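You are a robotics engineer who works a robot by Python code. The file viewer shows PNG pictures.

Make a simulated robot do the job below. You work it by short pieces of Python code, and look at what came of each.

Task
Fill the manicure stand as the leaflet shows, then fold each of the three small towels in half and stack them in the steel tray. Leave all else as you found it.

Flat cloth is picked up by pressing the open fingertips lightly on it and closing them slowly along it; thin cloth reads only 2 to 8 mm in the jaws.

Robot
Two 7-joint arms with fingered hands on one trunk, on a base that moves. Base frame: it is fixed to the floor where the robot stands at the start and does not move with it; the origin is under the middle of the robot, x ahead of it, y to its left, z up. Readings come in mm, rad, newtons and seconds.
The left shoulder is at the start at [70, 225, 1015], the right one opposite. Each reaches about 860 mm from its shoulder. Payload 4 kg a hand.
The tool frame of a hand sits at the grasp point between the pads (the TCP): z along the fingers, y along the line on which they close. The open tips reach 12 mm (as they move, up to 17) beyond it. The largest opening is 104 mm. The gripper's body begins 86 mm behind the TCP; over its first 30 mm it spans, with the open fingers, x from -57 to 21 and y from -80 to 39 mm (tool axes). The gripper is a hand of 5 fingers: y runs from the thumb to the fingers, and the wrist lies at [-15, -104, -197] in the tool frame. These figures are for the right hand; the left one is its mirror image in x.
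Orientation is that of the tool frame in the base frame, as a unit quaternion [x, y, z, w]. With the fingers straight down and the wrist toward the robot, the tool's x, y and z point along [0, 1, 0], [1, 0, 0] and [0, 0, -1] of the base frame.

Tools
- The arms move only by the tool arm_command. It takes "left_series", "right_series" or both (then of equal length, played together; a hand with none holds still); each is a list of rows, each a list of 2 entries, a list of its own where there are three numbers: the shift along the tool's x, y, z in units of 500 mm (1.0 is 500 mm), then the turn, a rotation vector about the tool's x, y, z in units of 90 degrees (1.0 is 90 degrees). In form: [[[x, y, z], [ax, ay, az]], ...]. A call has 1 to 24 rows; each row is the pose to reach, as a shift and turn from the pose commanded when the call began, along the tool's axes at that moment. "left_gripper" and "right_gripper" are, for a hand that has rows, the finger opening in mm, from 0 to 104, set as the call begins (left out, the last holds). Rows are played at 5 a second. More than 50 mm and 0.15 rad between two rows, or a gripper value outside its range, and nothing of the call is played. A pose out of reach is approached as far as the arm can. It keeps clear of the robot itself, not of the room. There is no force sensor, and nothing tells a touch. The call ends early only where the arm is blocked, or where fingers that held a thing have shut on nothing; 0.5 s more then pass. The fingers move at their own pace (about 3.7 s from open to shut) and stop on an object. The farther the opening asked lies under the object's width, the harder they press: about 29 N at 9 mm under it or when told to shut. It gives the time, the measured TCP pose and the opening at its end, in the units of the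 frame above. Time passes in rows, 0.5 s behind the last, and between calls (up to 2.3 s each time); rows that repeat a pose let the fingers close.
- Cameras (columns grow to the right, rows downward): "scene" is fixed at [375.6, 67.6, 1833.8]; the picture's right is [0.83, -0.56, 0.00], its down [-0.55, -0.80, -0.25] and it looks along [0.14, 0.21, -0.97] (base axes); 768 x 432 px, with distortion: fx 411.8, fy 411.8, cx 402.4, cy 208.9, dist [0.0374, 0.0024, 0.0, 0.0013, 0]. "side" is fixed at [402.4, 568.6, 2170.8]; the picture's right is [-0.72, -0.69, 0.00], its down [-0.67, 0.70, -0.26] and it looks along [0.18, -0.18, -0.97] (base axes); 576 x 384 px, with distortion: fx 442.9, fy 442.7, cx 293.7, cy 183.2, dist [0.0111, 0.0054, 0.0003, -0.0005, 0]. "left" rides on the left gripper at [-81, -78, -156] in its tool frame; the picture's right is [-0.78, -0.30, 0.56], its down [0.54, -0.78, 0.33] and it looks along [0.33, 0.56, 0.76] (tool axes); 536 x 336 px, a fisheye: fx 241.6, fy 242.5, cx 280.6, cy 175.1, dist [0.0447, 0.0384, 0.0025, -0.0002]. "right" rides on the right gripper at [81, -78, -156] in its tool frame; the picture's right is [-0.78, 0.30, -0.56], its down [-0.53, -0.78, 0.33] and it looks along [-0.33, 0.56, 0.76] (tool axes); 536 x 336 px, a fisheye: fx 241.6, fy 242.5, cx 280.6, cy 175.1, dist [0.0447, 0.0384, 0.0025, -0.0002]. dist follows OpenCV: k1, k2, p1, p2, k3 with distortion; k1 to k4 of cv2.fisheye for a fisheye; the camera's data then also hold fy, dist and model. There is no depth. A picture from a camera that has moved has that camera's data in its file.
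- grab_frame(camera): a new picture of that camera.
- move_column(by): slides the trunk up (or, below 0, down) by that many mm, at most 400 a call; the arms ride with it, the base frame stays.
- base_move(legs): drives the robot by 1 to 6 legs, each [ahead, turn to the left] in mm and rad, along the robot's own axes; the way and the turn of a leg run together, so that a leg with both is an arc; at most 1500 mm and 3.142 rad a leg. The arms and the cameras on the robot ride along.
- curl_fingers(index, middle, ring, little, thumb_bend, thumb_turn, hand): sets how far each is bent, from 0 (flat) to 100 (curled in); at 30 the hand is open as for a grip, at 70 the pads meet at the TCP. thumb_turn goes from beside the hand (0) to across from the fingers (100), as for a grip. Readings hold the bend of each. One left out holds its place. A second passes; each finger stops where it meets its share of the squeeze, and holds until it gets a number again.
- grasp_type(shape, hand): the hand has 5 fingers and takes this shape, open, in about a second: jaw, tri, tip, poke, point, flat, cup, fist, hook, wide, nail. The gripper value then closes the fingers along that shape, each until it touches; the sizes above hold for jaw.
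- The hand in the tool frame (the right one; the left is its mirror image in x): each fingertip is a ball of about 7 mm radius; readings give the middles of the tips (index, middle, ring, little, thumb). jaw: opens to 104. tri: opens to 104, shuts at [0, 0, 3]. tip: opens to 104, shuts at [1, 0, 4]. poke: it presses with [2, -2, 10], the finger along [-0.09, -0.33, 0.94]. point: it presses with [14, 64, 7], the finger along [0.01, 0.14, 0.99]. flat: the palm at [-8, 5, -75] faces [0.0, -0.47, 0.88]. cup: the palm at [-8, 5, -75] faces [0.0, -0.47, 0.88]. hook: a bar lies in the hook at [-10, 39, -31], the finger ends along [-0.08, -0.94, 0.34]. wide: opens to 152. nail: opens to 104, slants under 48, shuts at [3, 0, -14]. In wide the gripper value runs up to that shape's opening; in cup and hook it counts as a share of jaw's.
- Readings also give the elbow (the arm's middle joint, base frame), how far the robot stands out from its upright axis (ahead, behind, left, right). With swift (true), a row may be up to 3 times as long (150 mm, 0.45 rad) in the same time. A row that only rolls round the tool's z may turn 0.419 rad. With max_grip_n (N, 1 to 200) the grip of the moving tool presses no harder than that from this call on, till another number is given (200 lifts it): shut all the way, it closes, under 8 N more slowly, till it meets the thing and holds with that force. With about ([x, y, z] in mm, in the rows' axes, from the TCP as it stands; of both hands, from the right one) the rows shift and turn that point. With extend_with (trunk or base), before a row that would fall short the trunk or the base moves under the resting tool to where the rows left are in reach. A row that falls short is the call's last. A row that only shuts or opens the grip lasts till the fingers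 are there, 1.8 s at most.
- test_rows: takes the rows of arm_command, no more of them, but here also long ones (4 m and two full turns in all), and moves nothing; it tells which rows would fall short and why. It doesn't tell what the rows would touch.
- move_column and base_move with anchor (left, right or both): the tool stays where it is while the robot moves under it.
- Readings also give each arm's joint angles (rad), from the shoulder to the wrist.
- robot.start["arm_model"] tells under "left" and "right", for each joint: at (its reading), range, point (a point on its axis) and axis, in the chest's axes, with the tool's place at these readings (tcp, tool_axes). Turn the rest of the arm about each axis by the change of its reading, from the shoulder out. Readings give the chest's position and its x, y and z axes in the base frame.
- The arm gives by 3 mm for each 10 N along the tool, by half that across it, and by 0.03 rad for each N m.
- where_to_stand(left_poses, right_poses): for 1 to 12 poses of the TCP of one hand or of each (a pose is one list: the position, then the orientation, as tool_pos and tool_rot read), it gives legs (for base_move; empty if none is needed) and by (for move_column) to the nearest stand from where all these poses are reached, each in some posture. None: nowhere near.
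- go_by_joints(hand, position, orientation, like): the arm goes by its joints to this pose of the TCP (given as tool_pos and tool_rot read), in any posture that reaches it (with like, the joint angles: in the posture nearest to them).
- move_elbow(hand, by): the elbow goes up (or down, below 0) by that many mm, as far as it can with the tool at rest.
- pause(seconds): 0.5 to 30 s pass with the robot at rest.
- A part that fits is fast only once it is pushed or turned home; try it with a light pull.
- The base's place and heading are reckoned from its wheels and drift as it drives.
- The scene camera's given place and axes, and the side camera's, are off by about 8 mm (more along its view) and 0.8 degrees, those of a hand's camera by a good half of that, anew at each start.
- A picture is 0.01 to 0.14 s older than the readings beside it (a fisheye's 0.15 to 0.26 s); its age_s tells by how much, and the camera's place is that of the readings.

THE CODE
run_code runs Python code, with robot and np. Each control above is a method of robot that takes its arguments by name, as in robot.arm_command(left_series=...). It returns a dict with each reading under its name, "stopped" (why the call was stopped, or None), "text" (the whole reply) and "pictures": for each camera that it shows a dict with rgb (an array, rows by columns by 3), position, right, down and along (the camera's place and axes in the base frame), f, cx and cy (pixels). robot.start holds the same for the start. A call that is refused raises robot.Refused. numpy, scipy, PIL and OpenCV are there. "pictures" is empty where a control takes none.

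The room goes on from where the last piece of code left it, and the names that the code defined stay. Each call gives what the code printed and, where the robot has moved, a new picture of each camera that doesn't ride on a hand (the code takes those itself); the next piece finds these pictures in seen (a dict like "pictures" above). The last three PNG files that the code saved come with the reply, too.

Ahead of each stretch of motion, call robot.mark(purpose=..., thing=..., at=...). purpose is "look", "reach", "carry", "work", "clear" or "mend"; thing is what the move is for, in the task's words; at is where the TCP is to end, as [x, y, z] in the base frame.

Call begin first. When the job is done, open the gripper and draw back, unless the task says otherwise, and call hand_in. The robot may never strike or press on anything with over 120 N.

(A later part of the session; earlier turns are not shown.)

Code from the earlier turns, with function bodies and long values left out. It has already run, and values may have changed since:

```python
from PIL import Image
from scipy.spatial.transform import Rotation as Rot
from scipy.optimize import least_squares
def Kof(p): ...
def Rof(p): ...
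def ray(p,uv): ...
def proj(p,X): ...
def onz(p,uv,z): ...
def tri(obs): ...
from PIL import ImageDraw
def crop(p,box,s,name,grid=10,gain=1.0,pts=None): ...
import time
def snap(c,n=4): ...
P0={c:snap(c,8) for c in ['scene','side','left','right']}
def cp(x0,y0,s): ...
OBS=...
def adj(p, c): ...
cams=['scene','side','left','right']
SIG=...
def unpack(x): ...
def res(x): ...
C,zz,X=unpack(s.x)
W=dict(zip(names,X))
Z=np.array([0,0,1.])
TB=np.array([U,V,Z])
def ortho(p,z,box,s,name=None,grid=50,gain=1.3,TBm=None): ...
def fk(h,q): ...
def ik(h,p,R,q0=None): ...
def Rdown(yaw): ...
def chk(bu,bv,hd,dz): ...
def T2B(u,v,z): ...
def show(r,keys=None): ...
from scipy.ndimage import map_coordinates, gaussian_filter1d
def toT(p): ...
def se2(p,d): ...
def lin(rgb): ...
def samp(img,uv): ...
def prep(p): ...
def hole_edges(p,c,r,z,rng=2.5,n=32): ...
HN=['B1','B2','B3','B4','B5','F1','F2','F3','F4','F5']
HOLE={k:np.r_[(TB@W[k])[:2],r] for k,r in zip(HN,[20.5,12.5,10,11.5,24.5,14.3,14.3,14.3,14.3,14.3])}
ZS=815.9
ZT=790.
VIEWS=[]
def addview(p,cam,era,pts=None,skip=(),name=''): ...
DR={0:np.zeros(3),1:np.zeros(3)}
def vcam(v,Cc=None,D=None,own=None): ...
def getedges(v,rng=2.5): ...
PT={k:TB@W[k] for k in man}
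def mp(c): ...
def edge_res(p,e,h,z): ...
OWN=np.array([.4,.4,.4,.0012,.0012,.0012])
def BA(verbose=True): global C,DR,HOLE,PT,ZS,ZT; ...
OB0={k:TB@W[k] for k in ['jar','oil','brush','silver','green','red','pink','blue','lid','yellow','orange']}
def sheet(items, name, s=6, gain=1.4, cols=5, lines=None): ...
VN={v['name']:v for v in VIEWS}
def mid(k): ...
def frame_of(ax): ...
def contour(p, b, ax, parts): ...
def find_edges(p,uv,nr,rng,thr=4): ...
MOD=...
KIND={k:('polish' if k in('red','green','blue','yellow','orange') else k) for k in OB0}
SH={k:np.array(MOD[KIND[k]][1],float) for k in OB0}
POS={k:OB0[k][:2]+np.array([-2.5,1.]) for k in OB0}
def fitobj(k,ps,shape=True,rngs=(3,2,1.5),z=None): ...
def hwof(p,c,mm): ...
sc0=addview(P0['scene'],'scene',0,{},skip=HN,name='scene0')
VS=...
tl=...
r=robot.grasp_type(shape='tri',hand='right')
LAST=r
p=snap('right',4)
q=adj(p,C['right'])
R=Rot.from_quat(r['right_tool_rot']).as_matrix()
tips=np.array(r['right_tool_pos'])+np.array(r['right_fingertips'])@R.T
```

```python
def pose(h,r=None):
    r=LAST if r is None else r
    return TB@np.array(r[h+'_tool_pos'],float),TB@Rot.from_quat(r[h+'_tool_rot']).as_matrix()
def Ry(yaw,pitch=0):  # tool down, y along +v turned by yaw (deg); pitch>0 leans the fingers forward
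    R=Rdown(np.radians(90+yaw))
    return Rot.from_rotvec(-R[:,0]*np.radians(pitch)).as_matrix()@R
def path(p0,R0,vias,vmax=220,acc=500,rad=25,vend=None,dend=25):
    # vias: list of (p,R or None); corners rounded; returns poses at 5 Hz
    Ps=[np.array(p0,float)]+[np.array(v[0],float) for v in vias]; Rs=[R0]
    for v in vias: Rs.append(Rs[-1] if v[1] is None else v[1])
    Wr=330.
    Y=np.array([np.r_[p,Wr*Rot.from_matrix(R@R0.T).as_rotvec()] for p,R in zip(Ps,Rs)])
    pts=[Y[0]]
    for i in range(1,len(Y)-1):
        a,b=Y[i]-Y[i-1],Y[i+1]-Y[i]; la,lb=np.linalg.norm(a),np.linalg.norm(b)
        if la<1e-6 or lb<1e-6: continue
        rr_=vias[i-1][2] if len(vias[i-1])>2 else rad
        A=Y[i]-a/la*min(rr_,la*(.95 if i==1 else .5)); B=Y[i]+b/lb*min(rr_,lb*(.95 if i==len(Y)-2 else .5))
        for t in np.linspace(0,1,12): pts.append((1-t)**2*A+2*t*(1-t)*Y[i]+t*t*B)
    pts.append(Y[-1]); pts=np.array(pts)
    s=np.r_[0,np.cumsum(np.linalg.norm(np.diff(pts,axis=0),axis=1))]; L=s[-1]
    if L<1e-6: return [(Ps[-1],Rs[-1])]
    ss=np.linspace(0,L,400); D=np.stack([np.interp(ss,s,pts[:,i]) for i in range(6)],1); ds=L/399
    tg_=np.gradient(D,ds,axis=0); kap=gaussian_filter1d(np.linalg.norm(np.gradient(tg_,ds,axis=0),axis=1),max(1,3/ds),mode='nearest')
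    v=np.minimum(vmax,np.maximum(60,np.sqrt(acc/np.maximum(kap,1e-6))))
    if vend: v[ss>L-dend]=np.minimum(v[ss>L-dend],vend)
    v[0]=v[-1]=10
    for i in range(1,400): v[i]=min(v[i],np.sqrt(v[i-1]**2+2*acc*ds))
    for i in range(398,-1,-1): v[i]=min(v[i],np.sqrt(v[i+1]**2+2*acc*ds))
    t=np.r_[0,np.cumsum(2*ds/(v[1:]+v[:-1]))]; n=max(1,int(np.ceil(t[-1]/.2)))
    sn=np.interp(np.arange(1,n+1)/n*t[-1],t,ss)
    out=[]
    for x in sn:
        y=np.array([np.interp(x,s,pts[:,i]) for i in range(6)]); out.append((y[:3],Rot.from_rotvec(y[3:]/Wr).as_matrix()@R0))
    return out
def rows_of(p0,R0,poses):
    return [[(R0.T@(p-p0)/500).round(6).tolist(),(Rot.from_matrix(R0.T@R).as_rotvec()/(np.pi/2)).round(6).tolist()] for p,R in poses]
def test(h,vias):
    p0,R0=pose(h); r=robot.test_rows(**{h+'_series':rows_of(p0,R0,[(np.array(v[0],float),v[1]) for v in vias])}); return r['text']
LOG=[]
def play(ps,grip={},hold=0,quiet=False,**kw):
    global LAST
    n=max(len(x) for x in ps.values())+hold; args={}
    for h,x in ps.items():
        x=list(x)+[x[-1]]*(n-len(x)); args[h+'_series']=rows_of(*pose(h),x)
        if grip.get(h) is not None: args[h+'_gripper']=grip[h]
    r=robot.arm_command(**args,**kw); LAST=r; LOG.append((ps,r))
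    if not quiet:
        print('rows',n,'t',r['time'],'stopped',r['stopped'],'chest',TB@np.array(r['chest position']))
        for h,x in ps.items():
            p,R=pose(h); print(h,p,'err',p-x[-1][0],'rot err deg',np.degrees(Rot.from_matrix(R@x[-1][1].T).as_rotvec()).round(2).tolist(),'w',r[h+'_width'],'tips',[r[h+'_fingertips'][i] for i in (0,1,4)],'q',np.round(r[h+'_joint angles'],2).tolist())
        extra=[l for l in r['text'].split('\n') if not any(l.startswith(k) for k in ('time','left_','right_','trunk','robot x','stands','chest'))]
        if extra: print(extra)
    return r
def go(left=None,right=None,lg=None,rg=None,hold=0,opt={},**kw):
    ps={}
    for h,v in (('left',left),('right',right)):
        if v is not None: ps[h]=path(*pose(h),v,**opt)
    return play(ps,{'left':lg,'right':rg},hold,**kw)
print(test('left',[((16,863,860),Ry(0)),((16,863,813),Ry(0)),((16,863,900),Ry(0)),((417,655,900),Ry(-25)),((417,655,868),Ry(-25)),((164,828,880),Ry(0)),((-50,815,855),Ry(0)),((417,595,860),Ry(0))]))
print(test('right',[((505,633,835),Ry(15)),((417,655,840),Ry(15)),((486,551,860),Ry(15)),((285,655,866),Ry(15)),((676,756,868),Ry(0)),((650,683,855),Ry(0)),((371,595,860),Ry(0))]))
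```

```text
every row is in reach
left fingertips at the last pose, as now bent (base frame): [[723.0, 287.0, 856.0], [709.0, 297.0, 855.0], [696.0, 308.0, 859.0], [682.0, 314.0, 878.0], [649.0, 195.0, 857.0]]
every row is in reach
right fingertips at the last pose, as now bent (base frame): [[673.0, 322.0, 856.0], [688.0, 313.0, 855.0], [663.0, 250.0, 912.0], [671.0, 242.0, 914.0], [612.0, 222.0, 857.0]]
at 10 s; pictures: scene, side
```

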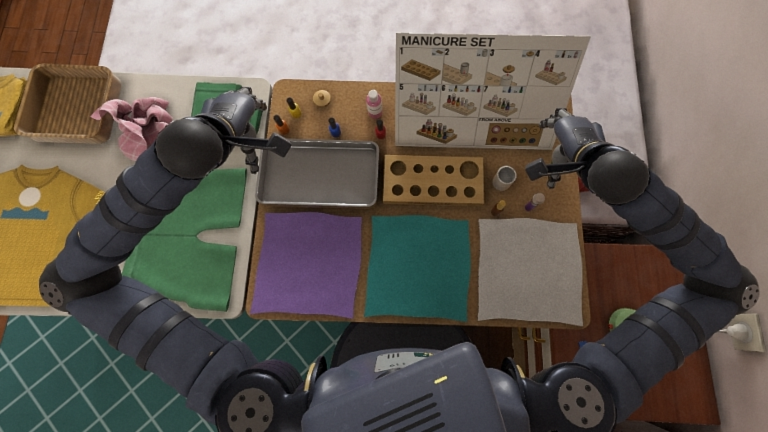

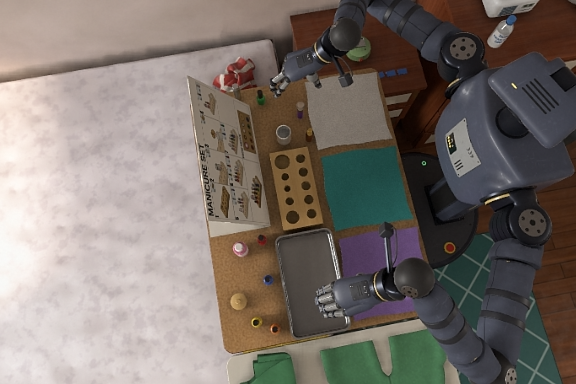

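```python
robot.mark(purpose='reach',thing='jar (right hand) and its lid (left hand)',at=T2B(*POS['jar'],885).tolist())
LAST=robot.grasp_type(shape='tri',hand='left')
r=go(left=[((10,850,960),Ry(0),60),((*POS['lid'],895),Ry(0))],right=[((507,630,950),Ry(15),60),((*POS['jar'],885),Ry(15))],lg=36,rg=70)
def look(cs=('left','right'),n=4,add=True,tag='',skip=(),rng=3.0):
    out={}
    for c in cs:
        p=snap(c,n); v=dict(raw=toT(p),cam=c,era=1 if c in('left','right') else 0,pts={},skip=skip,name=c+tag,edges={},own=np.zeros(6),r=LAST); prep(v['raw'])
        getedges(v,rng); out[c]=v; VN[v['name']]=v
        if add and c in('left','right') and v['edges']: VIEWS.append(v)
    return out
def ovl(v,name,box=None,s=2.7,extra=None,gain=1.3):
    p=vcam(v); a=np.arange(24)*2*np.pi/24
    pts=[proj(p,np.c_[HOLE[k][0]+HOLE[k][2]*np.cos(a),HOLE[k][1]+HOLE[k][2]*np.sin(a),0*a+ZS]) for k in HN]
    for k in POS:
        if k not in DONE: pts.append(contour(p,np.r_[POS[k],ZT],Z,MOD[KIND[k]][0](SH[k]))[0])
    if extra is not None: pts.append(extra)
    H,Wd=p['rgb'].shape[:2]
    crop(p,box or (0,0,Wd,H),s,name,gain=gain,grid=50 if box is None else 20,pts=np.concatenate(pts))
DONE=set()
L=look(tag='2')
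for c in L: print(c,{k:len(e) for k,e in L[c]['edges'].items()})
ovl(L['left'],'a.png'); ovl(L['right'],'b.png')
```

```text
rows 11 t 14.1 stopped None chest [ 275.2   87.7 1145.9]
left [ 14.4 863.5 893.8] err [-1.9  0.1 -1.2] rot err deg [-0.14, 0.07, 0.33] w 35.6 tips [[-9.1, 25.1, 4.1], [8.8, 25.1, 2.9], [0.0, -25.4, 2.5]] q [1.34, 0.42, -1.18, 0.77, 1.01, -1.0, 0.35]
right [504.5 633.3 884.4] err [-1.   0.6 -0.6] rot err deg [0.15, -0.05, -0.12] w 69.1 tips [[8.9, 42.1, 3.7], [-8.8, 41.8, 4.0], [-0.7, -42.5, 3.3]] q [0.93, 1.0, -0.98, 1.99, 0.9, -1.21, 0.64]
["left joints allow a turn about the tool's z of: [0.524, -0.873]", "right joints allow a turn about the tool's z of: [2.443, -3.316]"]
left {}
right {'B1': 24, 'B5': 23, 'F1': 12, 'F3': 13, 'F4': 16, 'F5': 20}
at 14 s; pictures: scene, side, a.png, b.png
```

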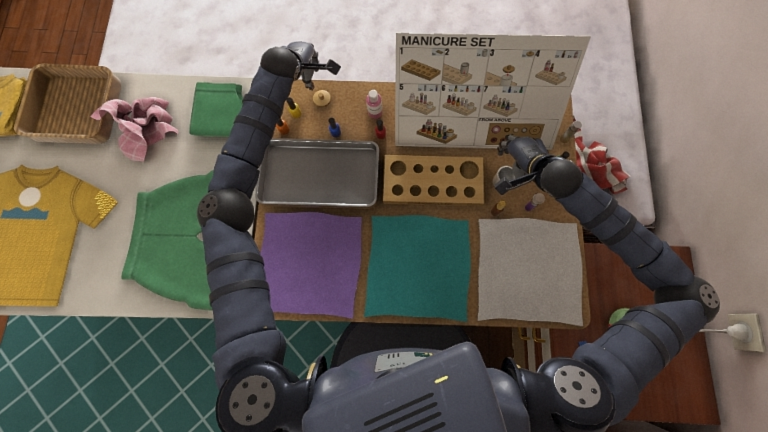

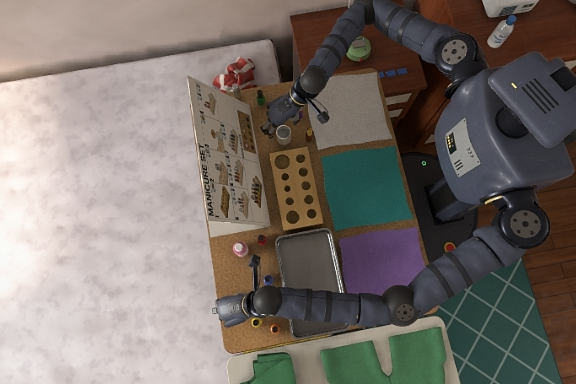

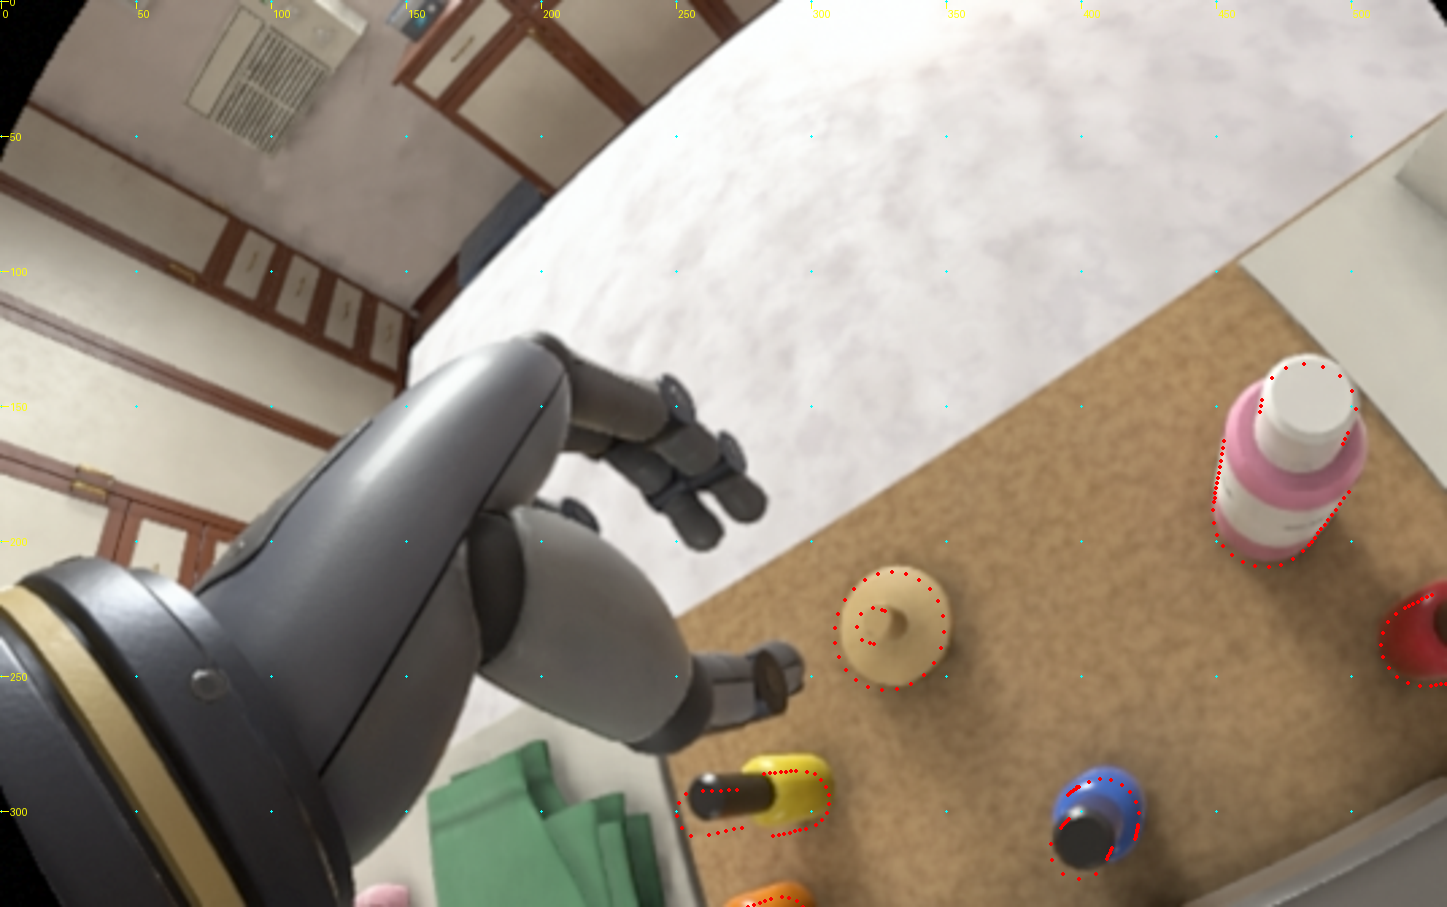

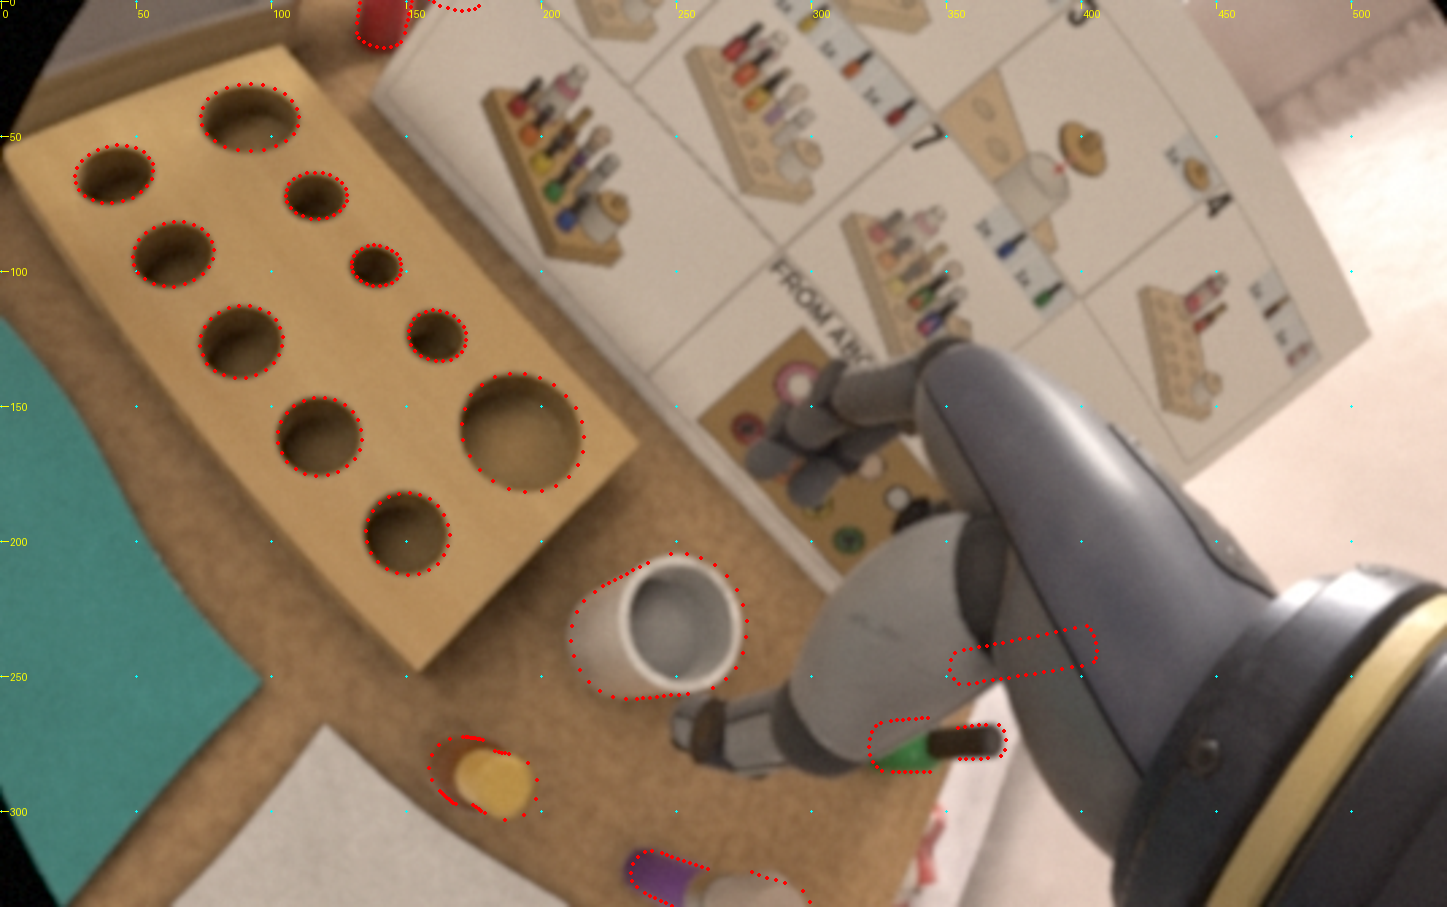

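```python
def hole_edges(p,c,r,z,rng=2.5,n=32):
    a=np.arange(n)*2*np.pi/n; e=np.c_[np.cos(a),np.sin(a),0*a]
    X=np.array([c[0],c[1],z])+r*e
    uv=proj(p,X); t=proj(p,X+np.c_[-e[:,1],e[:,0],0*a]*.1)-uv
    nr=np.c_[t[:,1],-t[:,0]]; nr/=np.linalg.norm(nr,axis=1)[:,None]
    nr*=np.sign(np.sum(nr*(proj(p,X+e)-uv),1))[:,None]
    s=np.arange(-rng-1,rng+1.01,.1)
    pts=uv[:,None]+nr[:,None]*s[None,:,None]
    H,Wd=p['rgb'].shape[:2]
    v=samp(prep(p),pts); g=v[...,0]*.5+v[...,1]*.5
    d=gaussian_filter1d(g,4,axis=1,order=1)*10
    out=[]
    for i in range(n):
        j=np.argmax(d[i,10:-10])+10
        if not(3<uv[i,0]<Wd-4 and 3<uv[i,1]<H-4): continue
        if j<=10 or j>=len(s)-11 or d[i,j]<6: continue
        o=v[i,min(j+20,len(s)-1)]; ii=v[i,max(j-20,0)]
        if not(o[0]>1.4*o[2] and o[0]>o[1]*1.08 and o[0]<o[1]*1.6 and o[0]>60): continue
        if not(ii[0]>1.25*ii[2] and ii[0]<ii[1]*2.0 and ii[0]>ii[1]*1.03 and ii[0]<.9*o[0]): continue
        out.append(np.r_[pts[i,j],nr[i]])
    return np.array(out).reshape(-1,4)
VIEWS[:]=[v for v in VIEWS if v['name']!='scene0']
for v in VIEWS: getedges(v,2.0); print(v['name'],{k:len(e) for k,e in v['edges'].items()})
BA()
p=vcam(VN['right2']); a=np.arange(40)*2*np.pi/40
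def circ(c,r,z,n=40):
    a=np.arange(n)*2*np.pi/n; return np.c_[c[0]+r*np.cos(a),c[1]+r*np.sin(a),0*a+z]
sheet([(p,np.r_[HOLE[k][:2],ZS],28,[('red',proj(p,circ(HOLE[k],HOLE[k][2],ZS-dd,20)))]) for k in ['B5','B1','F4'] for dd in (12,16,20)],'a.png',s=450,cols=3,gain=1.8)
```

```text
scene1 {'B1': 32, 'B2': 32, 'B3': 32, 'B4': 32, 'B5': 32, 'F1': 32, 'F2': 32, 'F3': 32, 'F4': 32, 'F5': 32}
side1 {'B1': 32, 'B2': 32, 'B3': 32, 'B4': 32, 'B5': 32, 'F1': 32, 'F2': 32, 'F3': 32, 'F4': 32, 'F5': 32}
left0 {'B1': 32, 'B2': 32, 'B3': 32, 'B4': 32, 'B5': 32, 'F1': 32, 'F2': 32, 'F3': 32, 'F4': 32, 'F5': 32}
right0 {}
left1 {'B1': 32, 'B2': 32, 'B3': 32, 'B4': 32, 'F1': 32, 'F2': 32, 'F3': 19}
right1 {'B1': 32, 'B2': 28, 'B3': 25, 'B4': 32, 'B5': 32, 'F1': 31, 'F2': 32, 'F3': 31, 'F4': 32, 'F5': 32}
right2 {'B1': 32, 'B2': 30, 'B3': 29, 'B4': 29, 'B5': 32, 'F1': 30, 'F2': 31, 'F3': 31, 'F4': 31, 'F5': 29}
scene1 edge rms 0.11 pts 0.5 [0. 0. 0. 0. 0. 0.]
side1 edge rms 0.15 pts 0.6 [0. 0. 0. 0. 0. 0.]
left0 edge rms 0.12 pts 0.9 [ 0.3 -0.1 -0.1  0.4  0.8 -0.1]
right0 edge rms None pts 0.6 [-0.3 -0.1  0.1 -0.2 -0.2 -0.2]
left1 edge rms 0.11 pts 0.8 [-0.3  0.2  0.1 -0.4 -0.4  0.2]
right1 edge rms 0.1 pts 0.6 [ 0.   0.   0.2 -0.3  0.2  0.3]
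right2 edge rms 0.12 pts None [ 0.4  0.1 -0.3  0.4 -0.1 -0.1]
cost 76.33272199129816 ZS,ZT 813.2839085420584 787.7839203628433 sd [2.8 3.  1.8 2.  0.1] drift {0: (array([-4.7, -1.4]), np.float64(-0.38)), 1: (array([0., 0.]), np.float64(0.0))} {'scene': np.float64(-0.07437043829668483), 'side': np.float64(-0.07980156967834999), 'left': np.float64(-0.16461438794126895), 'right': np.float64(-0.3905812334748543)}
scene [-4.5  0.8 10.9] [0.4, -0.37, -0.53]
side [  0.1   0.5 -10.1] [-0.43, 0.03, 0.05]
left [1.2 3.2 1.7] [0.03, 0.54, 0.19]
right [ 3.3  0.2 -1.2] [-0.21, -0.23, -0.05]
B1 [233.49, 655.5, 20.91]
B2 [285.39, 655.22, 12.83]
B3 [327.47, 654.96, 10.32]
B4 [366.6, 654.61, 11.84]
B5 [417.78, 654.29, 25.04]
F1 [233.05, 595.34, 14.87]
F2 [279.15, 595.02, 14.92]
F3 [325.24, 594.75, 14.93]
F4 [371.42, 594.45, 14.96]
F5 [417.46, 594.2, 14.94]
at 14 s; pictures: a.png
```

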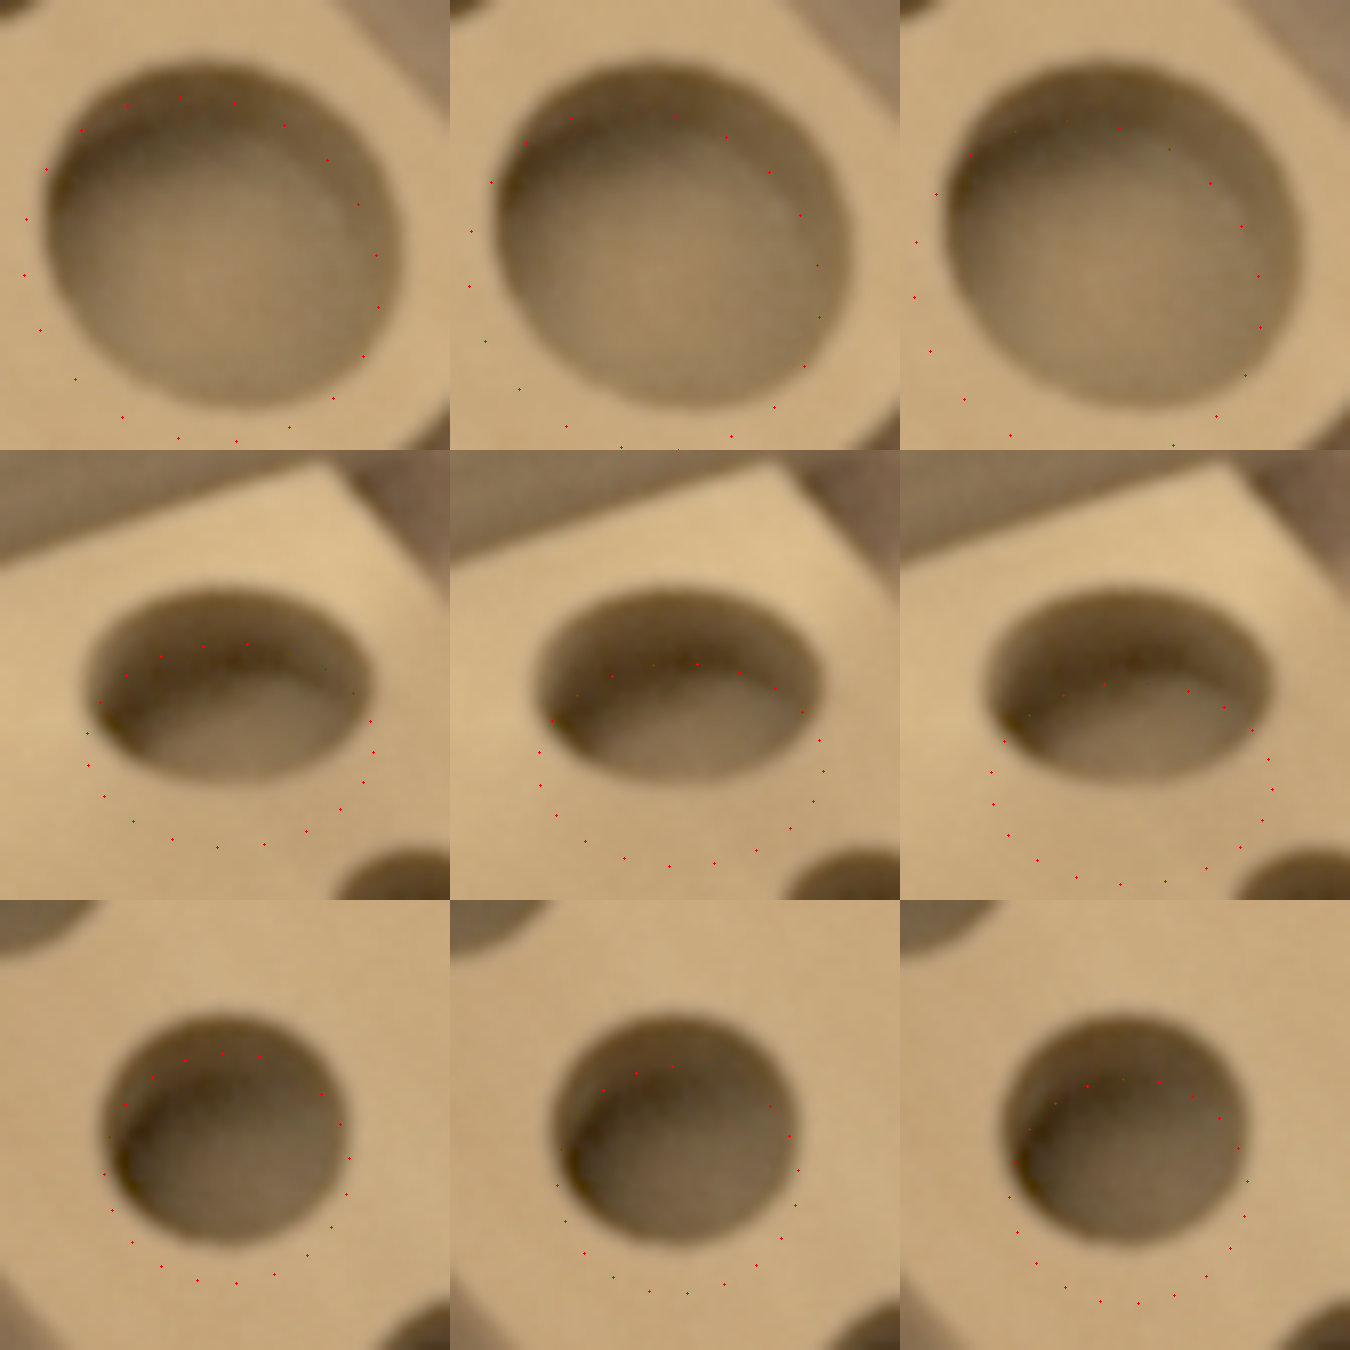

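```python
VS={'jar':['left0','right1','right2','scene1'],'oil':['left0','scene1','right2'],'brush':['left0','scene1','right1'],'silver':['left0','right1','scene0'],'green':['left0','right1','scene0'],
'red':['left1','right1','scene1'],'blue':['left1','left2','scene1'],'yellow':['left1','left2','scene1'],'orange':['left1','scene1'],'pink':['left1','left2','scene1'],'lid':['left1','left2','scene1','side1']}
POS['yellow']+=[0,4]; POS['orange']+=[0,4]; POS['blue']+=[0,2]; POS['lid']+=[1,1]; POS['pink']+=[0,1.5]
tl=[]
for k in VS:
    t_=fitobj(k,[vcam(VN[n]) for n in VS[k]],rngs=(3,3,2,1.5)); tl+=[(x[0],x[1],int(x[2]*1.3),x[3]) for x,n in zip(t_,VS[k]) if n[-1]=='2' or k in('yellow','lid')]
def tipsW(h,r=None):
    r=LAST if r is None else r; p,R=pose(h,r); return p+np.array(r[h+'_fingertips'])@R.T
def ballc(p,X,rad=7,n=16):
    out=[]
    for x in X:
        e1,e2,_=frame_of(x-p['position']); a=np.arange(n)*2*np.pi/n
        out.append(proj(p,x+rad*(np.cos(a)[:,None]*e1+np.sin(a)[:,None]*e2)))
    return np.concatenate(out)
sheet(tl,'a.png',s=350,cols=4)
sheet([(vcam(VN[h+'2']),pose(h)[0],65,[('red',ballc(vcam(VN[h+'2']),tipsW(h)[[0,1,4]]))]) for h in ('left','right')],'b.png',s=750,gain=1.6)
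```

```text
jar [506.16, 631.55, 24.17, 56.12] med res 0.2
oil [487.53, 550.44, 11.01, 8.24, 79.91] med res 0.19
brush [571.57, 562.58, 8.41, 8.44, 13.82, 91.65] med res 0.2
silver [677.95, 756.12, 10.02, 87.6] med res 0.26
green [650.67, 681.89, 13.19, 7.22, 7.84, 72.56] med res 0.19
red [183.07, 761.49, 13.32, 7.26, 7.76, 71.41] med res 0.19
blue [60.06, 762.77, 13.67, 7.74, 7.54, 74.66] med res 0.15
yellow [-54.07, 820.46, 14.46, 8.2, 8.34, 66.14] med res 0.22
orange [-80.33, 766.31, 12.71, 7.29, 7.9, 75.25] med res 0.2
pink [164.33, 828.26, 19.66, 11.68, 96.09] med res 0.28
lid [15.29, 863.41, 24.51, 9.1, 7.49, 23.48] med res 0.17
at 14 s; pictures: a.png, b.png
```

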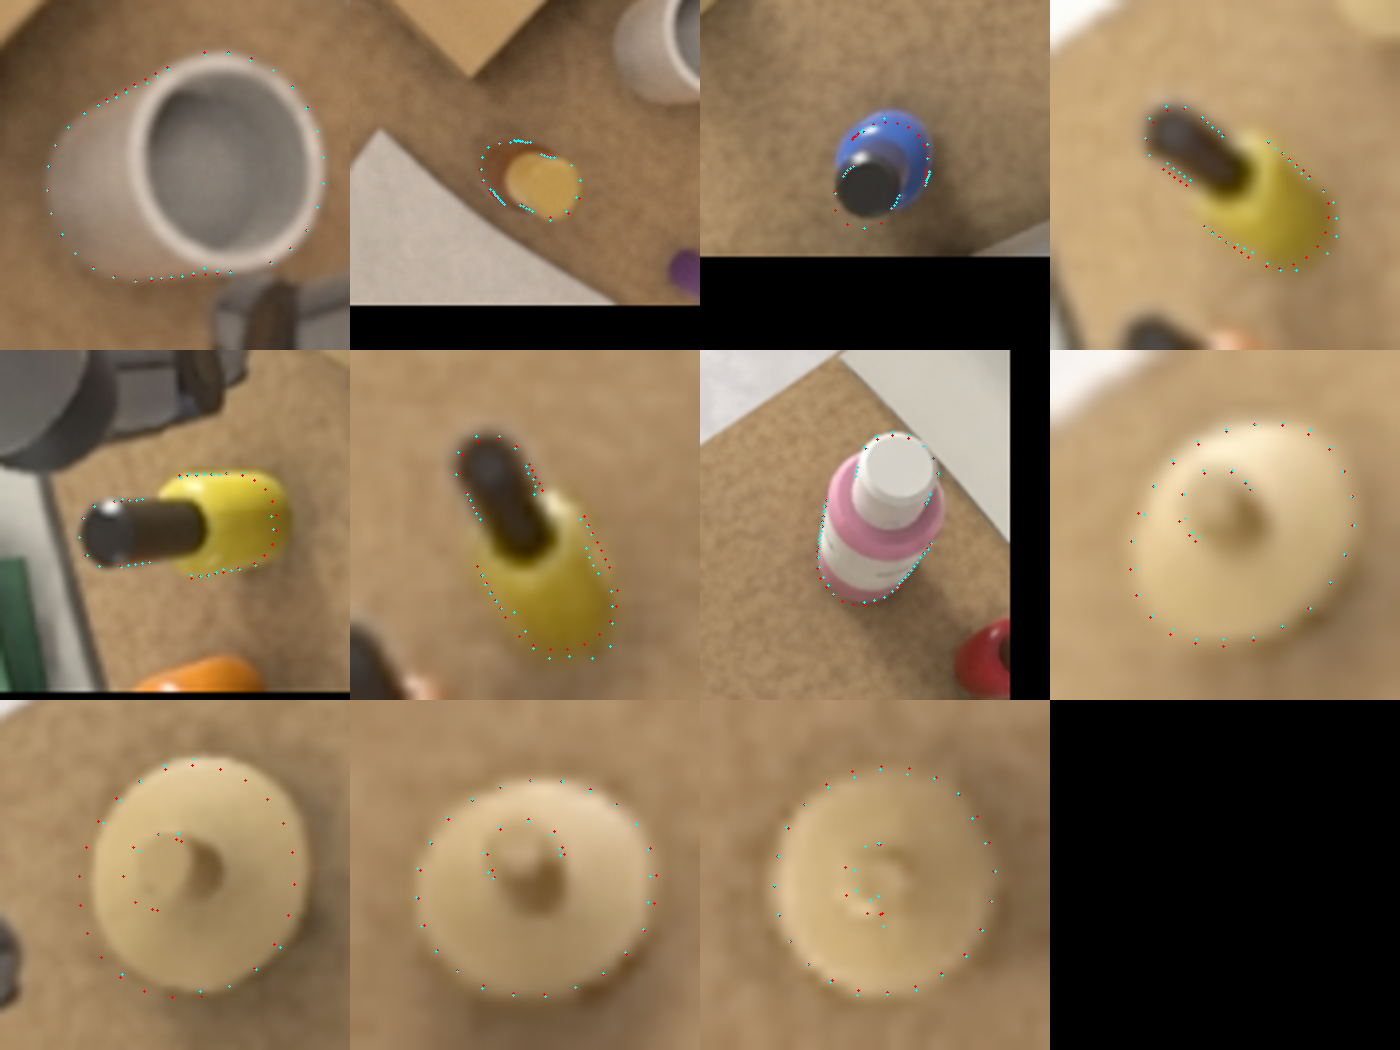

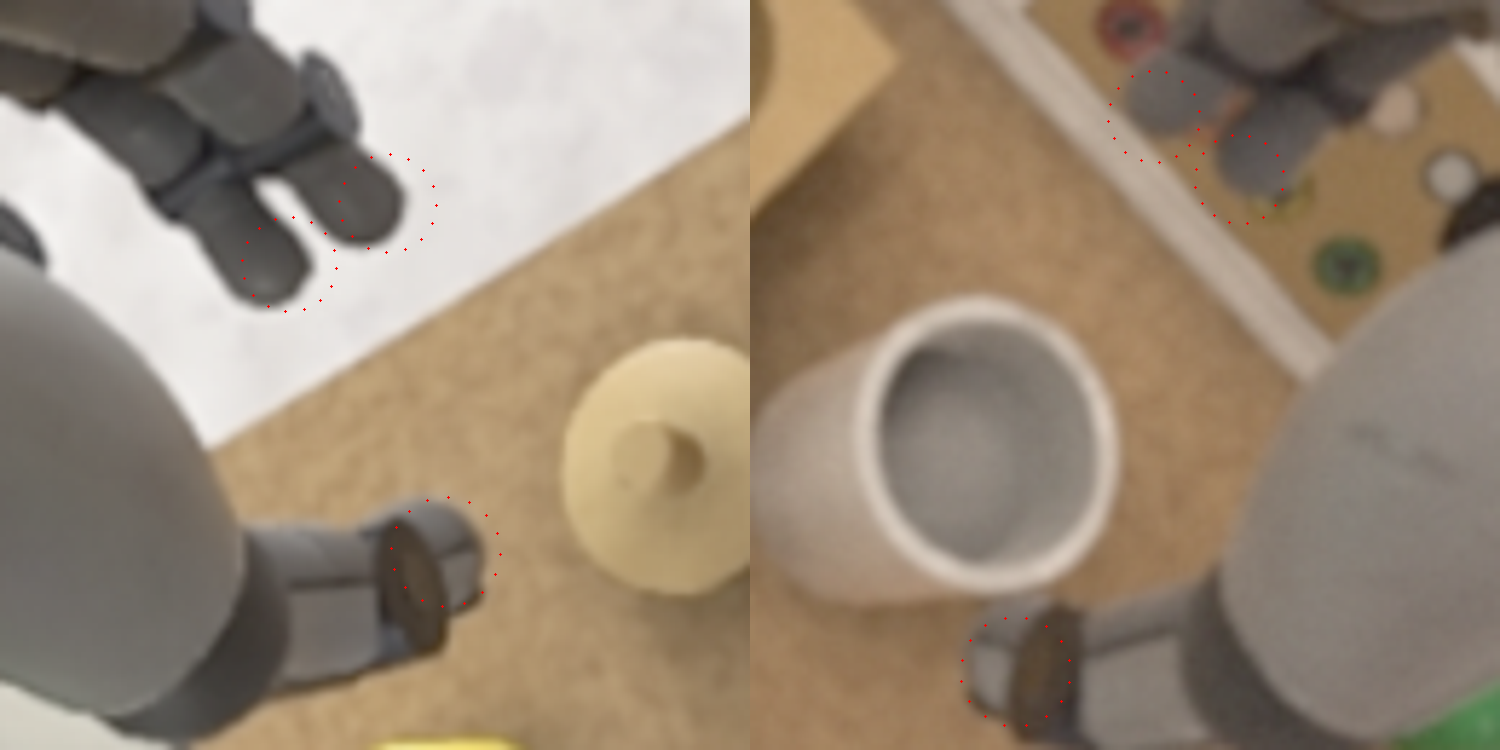

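```python
for h in ('left','right'):
    v=VN[h+'2']; uv=proj(vcam(v),pose(h)[0]); x0,y0=int(round(uv[0]-65)),int(round(uv[1]-65)); g=cp(x0,y0,750/130)
    v['tips']=np.array([g(358,202),g(265,262),g(435,555)] if h=='left' else [g(412,97),g(508,155),g(265,660)])
    v['tipX']=tipsW(h)[[0,1,4]]; v['R']=pose(h)[1]
VIEWS.append(VN['left2']); VIEWS.append(VN['scene0'])
SHK={'polish':np.array([13.3,7.3,7.7,72.5]),**{k:SH[k].copy() for k in ['jar','oil','brush','silver','pink','lid']}}
for k in POS: SH[k]=SHK[KIND[k]]
VS={'jar':['left0','right1','right2','scene1','side1'],'oil':['left0','scene1','right2'],'brush':['left0','scene1'],'silver':['left0','right1','scene0'],'green':['left0','right1','scene0','side1'],
'red':['left1','right1','scene1'],'blue':['left1','right1','scene1'],'yellow':['left1','left2','scene1','right1'],'orange':['left1','scene1'],'pink':['left1','left2','scene1'],'lid':['left1','left2','scene1','side1','right1']}
POS['yellow']=np.array([-52.,818]); POS['orange']=np.array([-81.,768])
g=cp(0,0,2.7)
CAPS={'blue':{'left2':g(1083,839),'side1':OBS['blue']['side']},'yellow':{'side1':OBS['yellow']['side']},'orange':{'side1':OBS['orange']['side']},'red':{'side1':OBS['red']['side']},'pink':{'left2':g(1311,394),'side1':OBS['pink']['side']}}
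TIPO=np.zeros(6); BIAS={c:0. for c in cams}
from scipy.sparse import lil_matrix
def BA2(rng=2.0,verbose=True,nfev=8):
    global C,DR,HOLE,ZS,ZT,PT,TIPO,BIAS
    hv=[v for v in VIEWS if v['cam'] in('left','right')]; eras=[e for e in DR if e!=1]; SD=np.array([6,6,.012])
    par={}
    for c in cams: par['C',c]=C[c]/SIG[c]; par['b',c]=np.array([BIAS[c]])
    for e in eras: par['D',e]=DR[e]/SD
    for v in hv: par['o',v['name']]=v['own']/OWN
    par['z',0]=np.array([ZS,ZT]); par['tip',0]=TIPO
    for k in HN: par['H',k]=HOLE[k]
    for k in PT: par['P',k]=PT[k]
    for k in VS: par['X',k]=POS[k]
    for k in SHK: par['S',k]=SHK[k]
    idx={};n=0
    for k,a in par.items(): idx[k]=np.arange(n,n+len(a)); n+=len(a)
    x0=np.concatenate(list(par.values())); blocks=[]
    def camdep(v): return [('C',v['cam'])]+([('D',v['era'])] if v['era']!=1 else [])+([('o',v['name'])] if v['cam'] in('left','right') else [])
    def cam(v,g_):
        c=g_('C',v['cam'])*SIG[v['cam']]
        if v['cam'] in('left','right'): c=c+g_('o',v['name'])*OWN
        p=adj(v['raw'],c); return se2(p,g_('D',v['era'])*SD) if v['era']!=1 else p
    rob=lambda a,s: np.sign(a)*np.sqrt(np.log1p((a/.35)**2))*.35/s
    for k in par:
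        if k[0] in 'CDo': blocks.append(([k],lambda g_,k=k:g_(*k),'prior'))
        if k[0]=='b': blocks.append(([k],lambda g_,k=k:g_(*k)/.25,'prior'))
        if k[0]=='S': blocks.append(([k],lambda g_,k=k:(g_(*k)-par[k])/3,'prior'))
    blocks.append(([('tip',0)],lambda g_:g_('tip',0)/1.3,'prior'))
    for k in PT:
        if k[0]=='s': blocks.append(([('P',k),('z',0)],lambda g_,k=k:(g_('P',k)[2:]-g_('z',0)[0])/.3,'prior'))
        if k[0] in 'wtp': blocks.append(([('P',k),('z',0)],lambda g_,k=k:(g_('P',k)[2:]-g_('z',0)[1]-1.5)/.7,'prior'))
    for v in VIEWS:
        for k,e in v['edges'].items():
            blocks.append((camdep(v)+[('H',k),('z',0),('b',v['cam'])],lambda g_,v=v,k=k,e=e:rob(edge_res(cam(v,g_),e,g_('H',k),g_('z',0)[0])-g_('b',v['cam'])[0],.5),v['name']+' holes'))
        for k,uv in v['pts'].items():
            blocks.append((camdep(v)+[('P',k)],lambda g_,v=v,k=k,uv=uv:(proj(cam(v,g_),g_('P',k))-uv)/.6,v['name']+' pts'))
        if 'tips' in v:
            def ft(g_,v=v):
                o=g_('tip',0).reshape(2,3)[[0,0,1]]*([-1,1,1] if v['cam']=='left' else 1)
                return ((proj(adj(v['raw'],g_('C',v['cam'])*SIG[v['cam']]),v['tipX']+o@v['R'].T)-v['tips'])/np.array([[.8],[.8],[1.3]])).ravel()
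            blocks.append(([('C',v['cam']),('tip',0)],ft,v['name']+' tips'))
    for k in VS:
        fn=MOD[KIND[k]][0]
        for nme in VS[k]:
            v=VN[nme]; p=vcam(v); uv,nr=contour(p,np.r_[POS[k],ZT],Z,fn(SHK[KIND[k]])); e,ok,st=find_edges(p,uv,nr,rng)
            def fo(g_,v=v,k=k,e=e,ok=ok,st=st,fn=fn):
                uv,nr=contour(cam(v,g_),np.r_[g_('X',k),g_('z',0)[1]],Z,fn(g_('S',KIND[k]))); return rob(np.sum((e-uv)*nr,1)[ok],.7)*np.minimum(st[ok]/15,1)**.5
            blocks.append((camdep(v)+[('X',k),('z',0),('S',KIND[k])],fo,nme+' obj'))
        for nme,uv in CAPS.get(k,{}).items():
            v=VN[nme]
            blocks.append((camdep(v)+[('X',k),('z',0),('S',KIND[k])],lambda g_,v=v,k=k,uv=uv:(proj(cam(v,g_),np.r_[g_('X',k),g_('z',0)[1]+g_('S',KIND[k])[-1]])-uv)/.5,nme+' caps'))
    x=x0.copy()
    for it in range(nfev):
        A=np.zeros((n,n)); b=np.zeros(n); stat={}
        for deps,f,nm in blocks:
            g_=lambda *k:x[idx[k]]
            r0=np.array(f(g_)); ii=np.concatenate([idx[k] for k in deps]); J=np.zeros((len(r0),len(ii)))
            for j,i in enumerate(ii):
                x[i]+=1e-3; J[:,j]=(f(g_)-r0)/1e-3; x[i]-=1e-3
            A[np.ix_(ii,ii)]+=J.T@J; b[ii]-=J.T@r0; stat.setdefault(nm,[]).extend(r0)
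        dx=np.linalg.solve(A+1e-6*np.eye(n),b); x+=dx*(.6 if it<nfev-1 else .5)
    g_=lambda *k:x[idx[k]].copy()
    C={c:g_('C',c)*SIG[c] for c in cams}; BIAS={c:g_('b',c)[0] for c in cams}
    for e in eras: DR[e]=g_('D',e)*SD
    for v in hv: v['own']=g_('o',v['name'])*OWN
    ZS,ZT=g_('z',0); TIPO=g_('tip',0); HOLE={k:g_('H',k) for k in HN}; PT={k:g_('P',k) for k in PT}
    for k in SHK: SHK[k]=g_('S',k)
    for k in VS: POS[k]=g_('X',k); SH[k]=SHK[KIND[k]]
    if verbose:
        sd=np.sqrt(np.diag(np.linalg.inv(A+1e-6*np.eye(n))))
        print({k:round(float(np.sqrt(np.mean(np.square(a)))),2) for k,a in stat.items()})
        print('ZS,ZT',ZS,ZT,sd[idx['z',0]],sd[idx['H','B3']],'tipo',TIPO,'step',np.abs(dx).max())
        for c in cams: print(c,C[c][:3],np.degrees(C[c][3:]).round(2).tolist())
        for v in hv: print(v['name'],v['own']/OWN)
        for k in HN: print(k,HOLE[k].round(2).tolist())
        for k in VS: print(k,POS[k].round(2).tolist(),SH[k].round(2).tolist())
t=time.time(); BA2(4,False,4); BA2(2.5,False,4); BA2(1.6,True,5); print(time.time()-t)
ovl(VN['left2'],'a.png',box=(230,110,536,336),s=4.5)
```

```text
{'prior': 0.54, 'scene1 holes': 0.2, 'scene1 pts': 0.46, 'side1 holes': 0.27, 'side1 pts': 0.47, 'left0 holes': 0.23, 'left0 pts': 0.54, 'right0 pts': 0.67, 'left1 holes': 0.21, 'left1 pts': 0.86, 'right1 holes': 0.2, 'right1 pts': 0.46, 'right2 holes': 0.22, 'right2 tips': 0.73, 'left2 tips': 0.42, 'left0 obj': 0.28, 'right1 obj': 0.38, 'right2 obj': 0.36, 'scene1 obj': 0.3, 'side1 obj': 0.33, 'scene0 obj': 0.37, 'left1 obj': 0.3, 'side1 caps': 0.47, 'left2 caps': 0.47, 'left2 obj': 0.43}
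ZS,ZT 810.4085678800851 782.1541176344589 [1.9 1.9] [0.5 1.2 0.1] tipo [-1.   0.8 -1.   0.3 -0.2  0.2] step 0.07902693656508714
scene [-9.1  2.5 14.7] [0.46, -0.04, -0.34]
side [-0.6  4.8 -6.7] [-0.22, 0.04, 0.3]
left [3.5 4.1 4. ] [0.28, 0.55, 0.3]
right [2.9 2.4 0.8] [-0.38, -0.15, 0.1]
left0 [0.4 0.1 0.2 0.4 0.3 0.2]
right0 [-0.3  0.2  0.4 -0.6 -0.  -0.6]
left1 [ 0.4 -0.1 -0.  -0.2  0.6 -0.2]
right1 [ 0.3 -0.1  0.1  0.2  0.3  0.6]
right2 [ 0.3  0.  -0.5  0.2 -0.2  0. ]
left2 [-0.7  0.1 -0.1 -0.  -0.7  0.1]
B1 [235.64, 655.94, 20.94]
B2 [287.56, 655.44, 12.87]
B3 [329.66, 655.01, 10.35]
B4 [368.81, 654.5, 11.88]
B5 [420.03, 653.97, 25.09]
F1 [234.89, 595.76, 14.9]
F2 [281.01, 595.23, 14.95]
F3 [327.12, 594.77, 14.97]
F4 [373.33, 594.27, 15.0]
F5 [419.42, 593.82, 14.98]
jar [508.92, 631.45] [24.17, 58.07]
oil [489.11, 549.62] [10.91, 8.19, 82.63]
brush [574.03, 561.89] [8.51, 8.66, 13.88, 92.53]
silver [681.85, 755.38] [9.87, 89.97]
green [654.58, 681.64] [13.31, 7.3, 7.74, 74.14]
red [185.87, 762.64] [13.31, 7.3, 7.74, 74.14]
blue [62.25, 765.97] [13.31, 7.3, 7.74, 74.14]
yellow [-49.7, 820.05] [13.31, 7.3, 7.74, 74.14]
orange [-78.65, 770.06] [13.31, 7.3, 7.74, 74.14]
pink [167.28, 830.18] [20.34, 11.87, 95.84]
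lid [18.71, 865.15] [24.58, 10.76, 6.72, 26.01]
14.118096828460693
at 14 s; pictures: a.png
```

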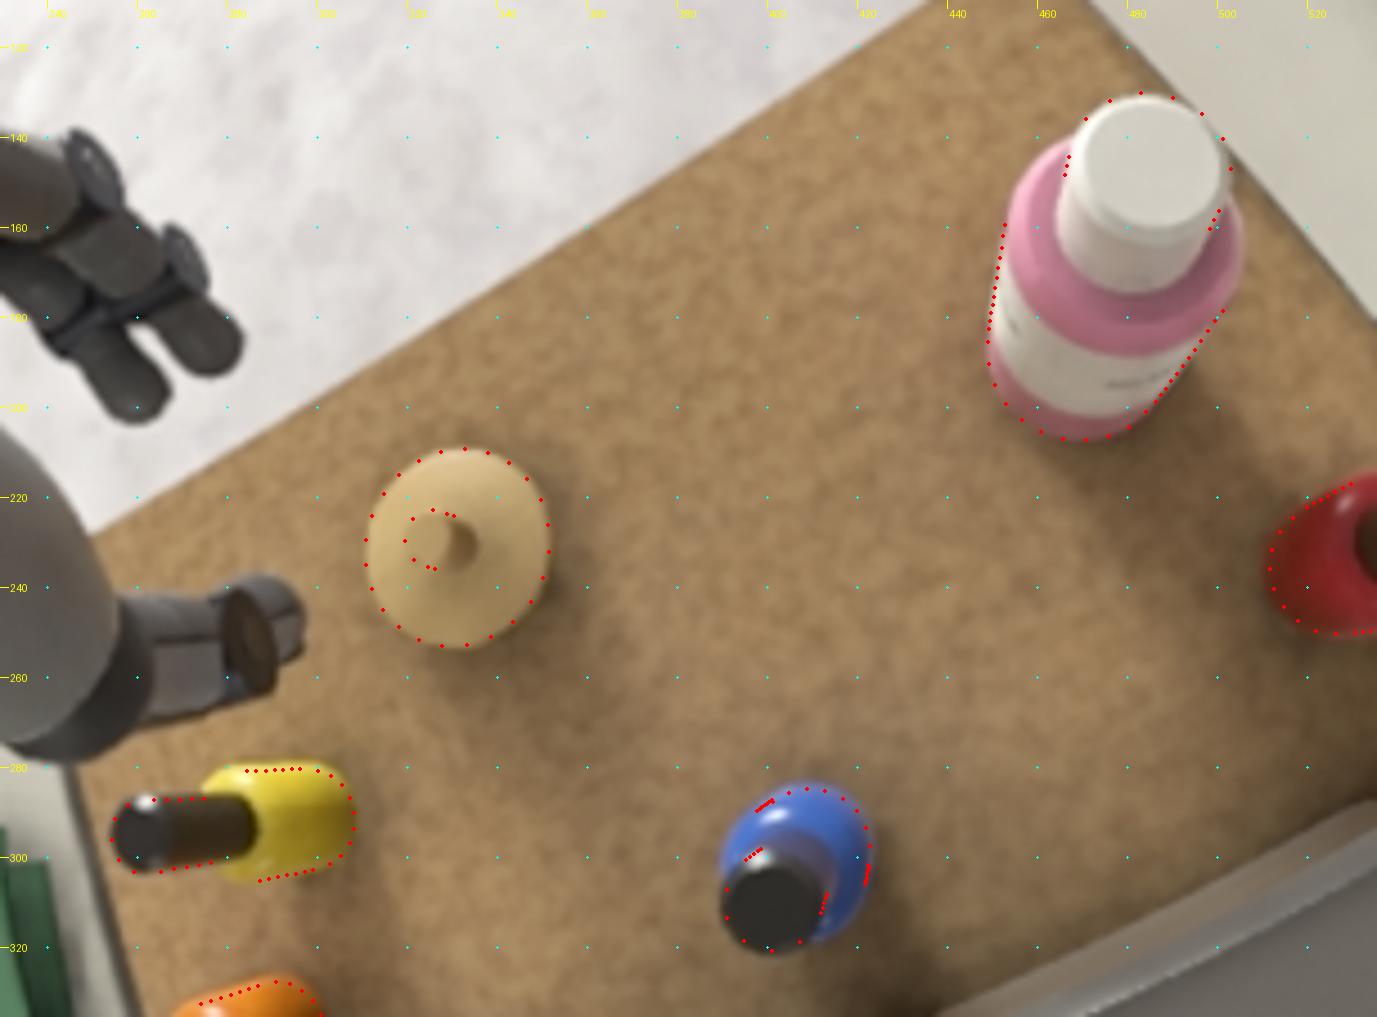

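```python
def hold_(h,g,n=1,**kw):
    global LAST
    r=robot.arm_command(**{h+'_series':[[[0,0,0],[0,0,0]]]*n,h+'_gripper':g},**kw); LAST=r
    p,R=pose(h); print('grip t',r['time'],r['stopped'],h,p,'w',r[h+'_width'],'tips',[r[h+'_fingertips'][i] for i in (0,1,4)],r[h+'_bend']); return r
zg=ZT+44+3.5
robot.mark(purpose='reach',thing='jar',at=T2B(*POS['jar'],zg).tolist())
r=go(right=[((*POS['jar'],ZT+80),Ry(15),15),((*POS['jar'],zg),Ry(15))],rg=62,opt=dict(vmax=110))
L=look(['right'],tag='3',skip=()); ovl(L['right'],'a.png',box=(150,120,380,320),s=5)
```

```text
rows 4 t 15.3 stopped None chest [ 275.3   87.6 1145.9]
right [508.6 631.8 829.8] err [-0.4  0.3  0.1] rot err deg [0.15, -0.05, -0.12] w 60.8 tips [[8.9, 37.7, 4.0], [-9.1, 38.2, 4.4], [-0.6, -38.8, 2.7]] q [0.82, 1.0, -1.0, 1.94, 0.8, -1.09, 0.65]
["right joints allow a turn about the tool's z of: [2.443, -3.316]"]
at 15 s; pictures: scene, side, a.png
```

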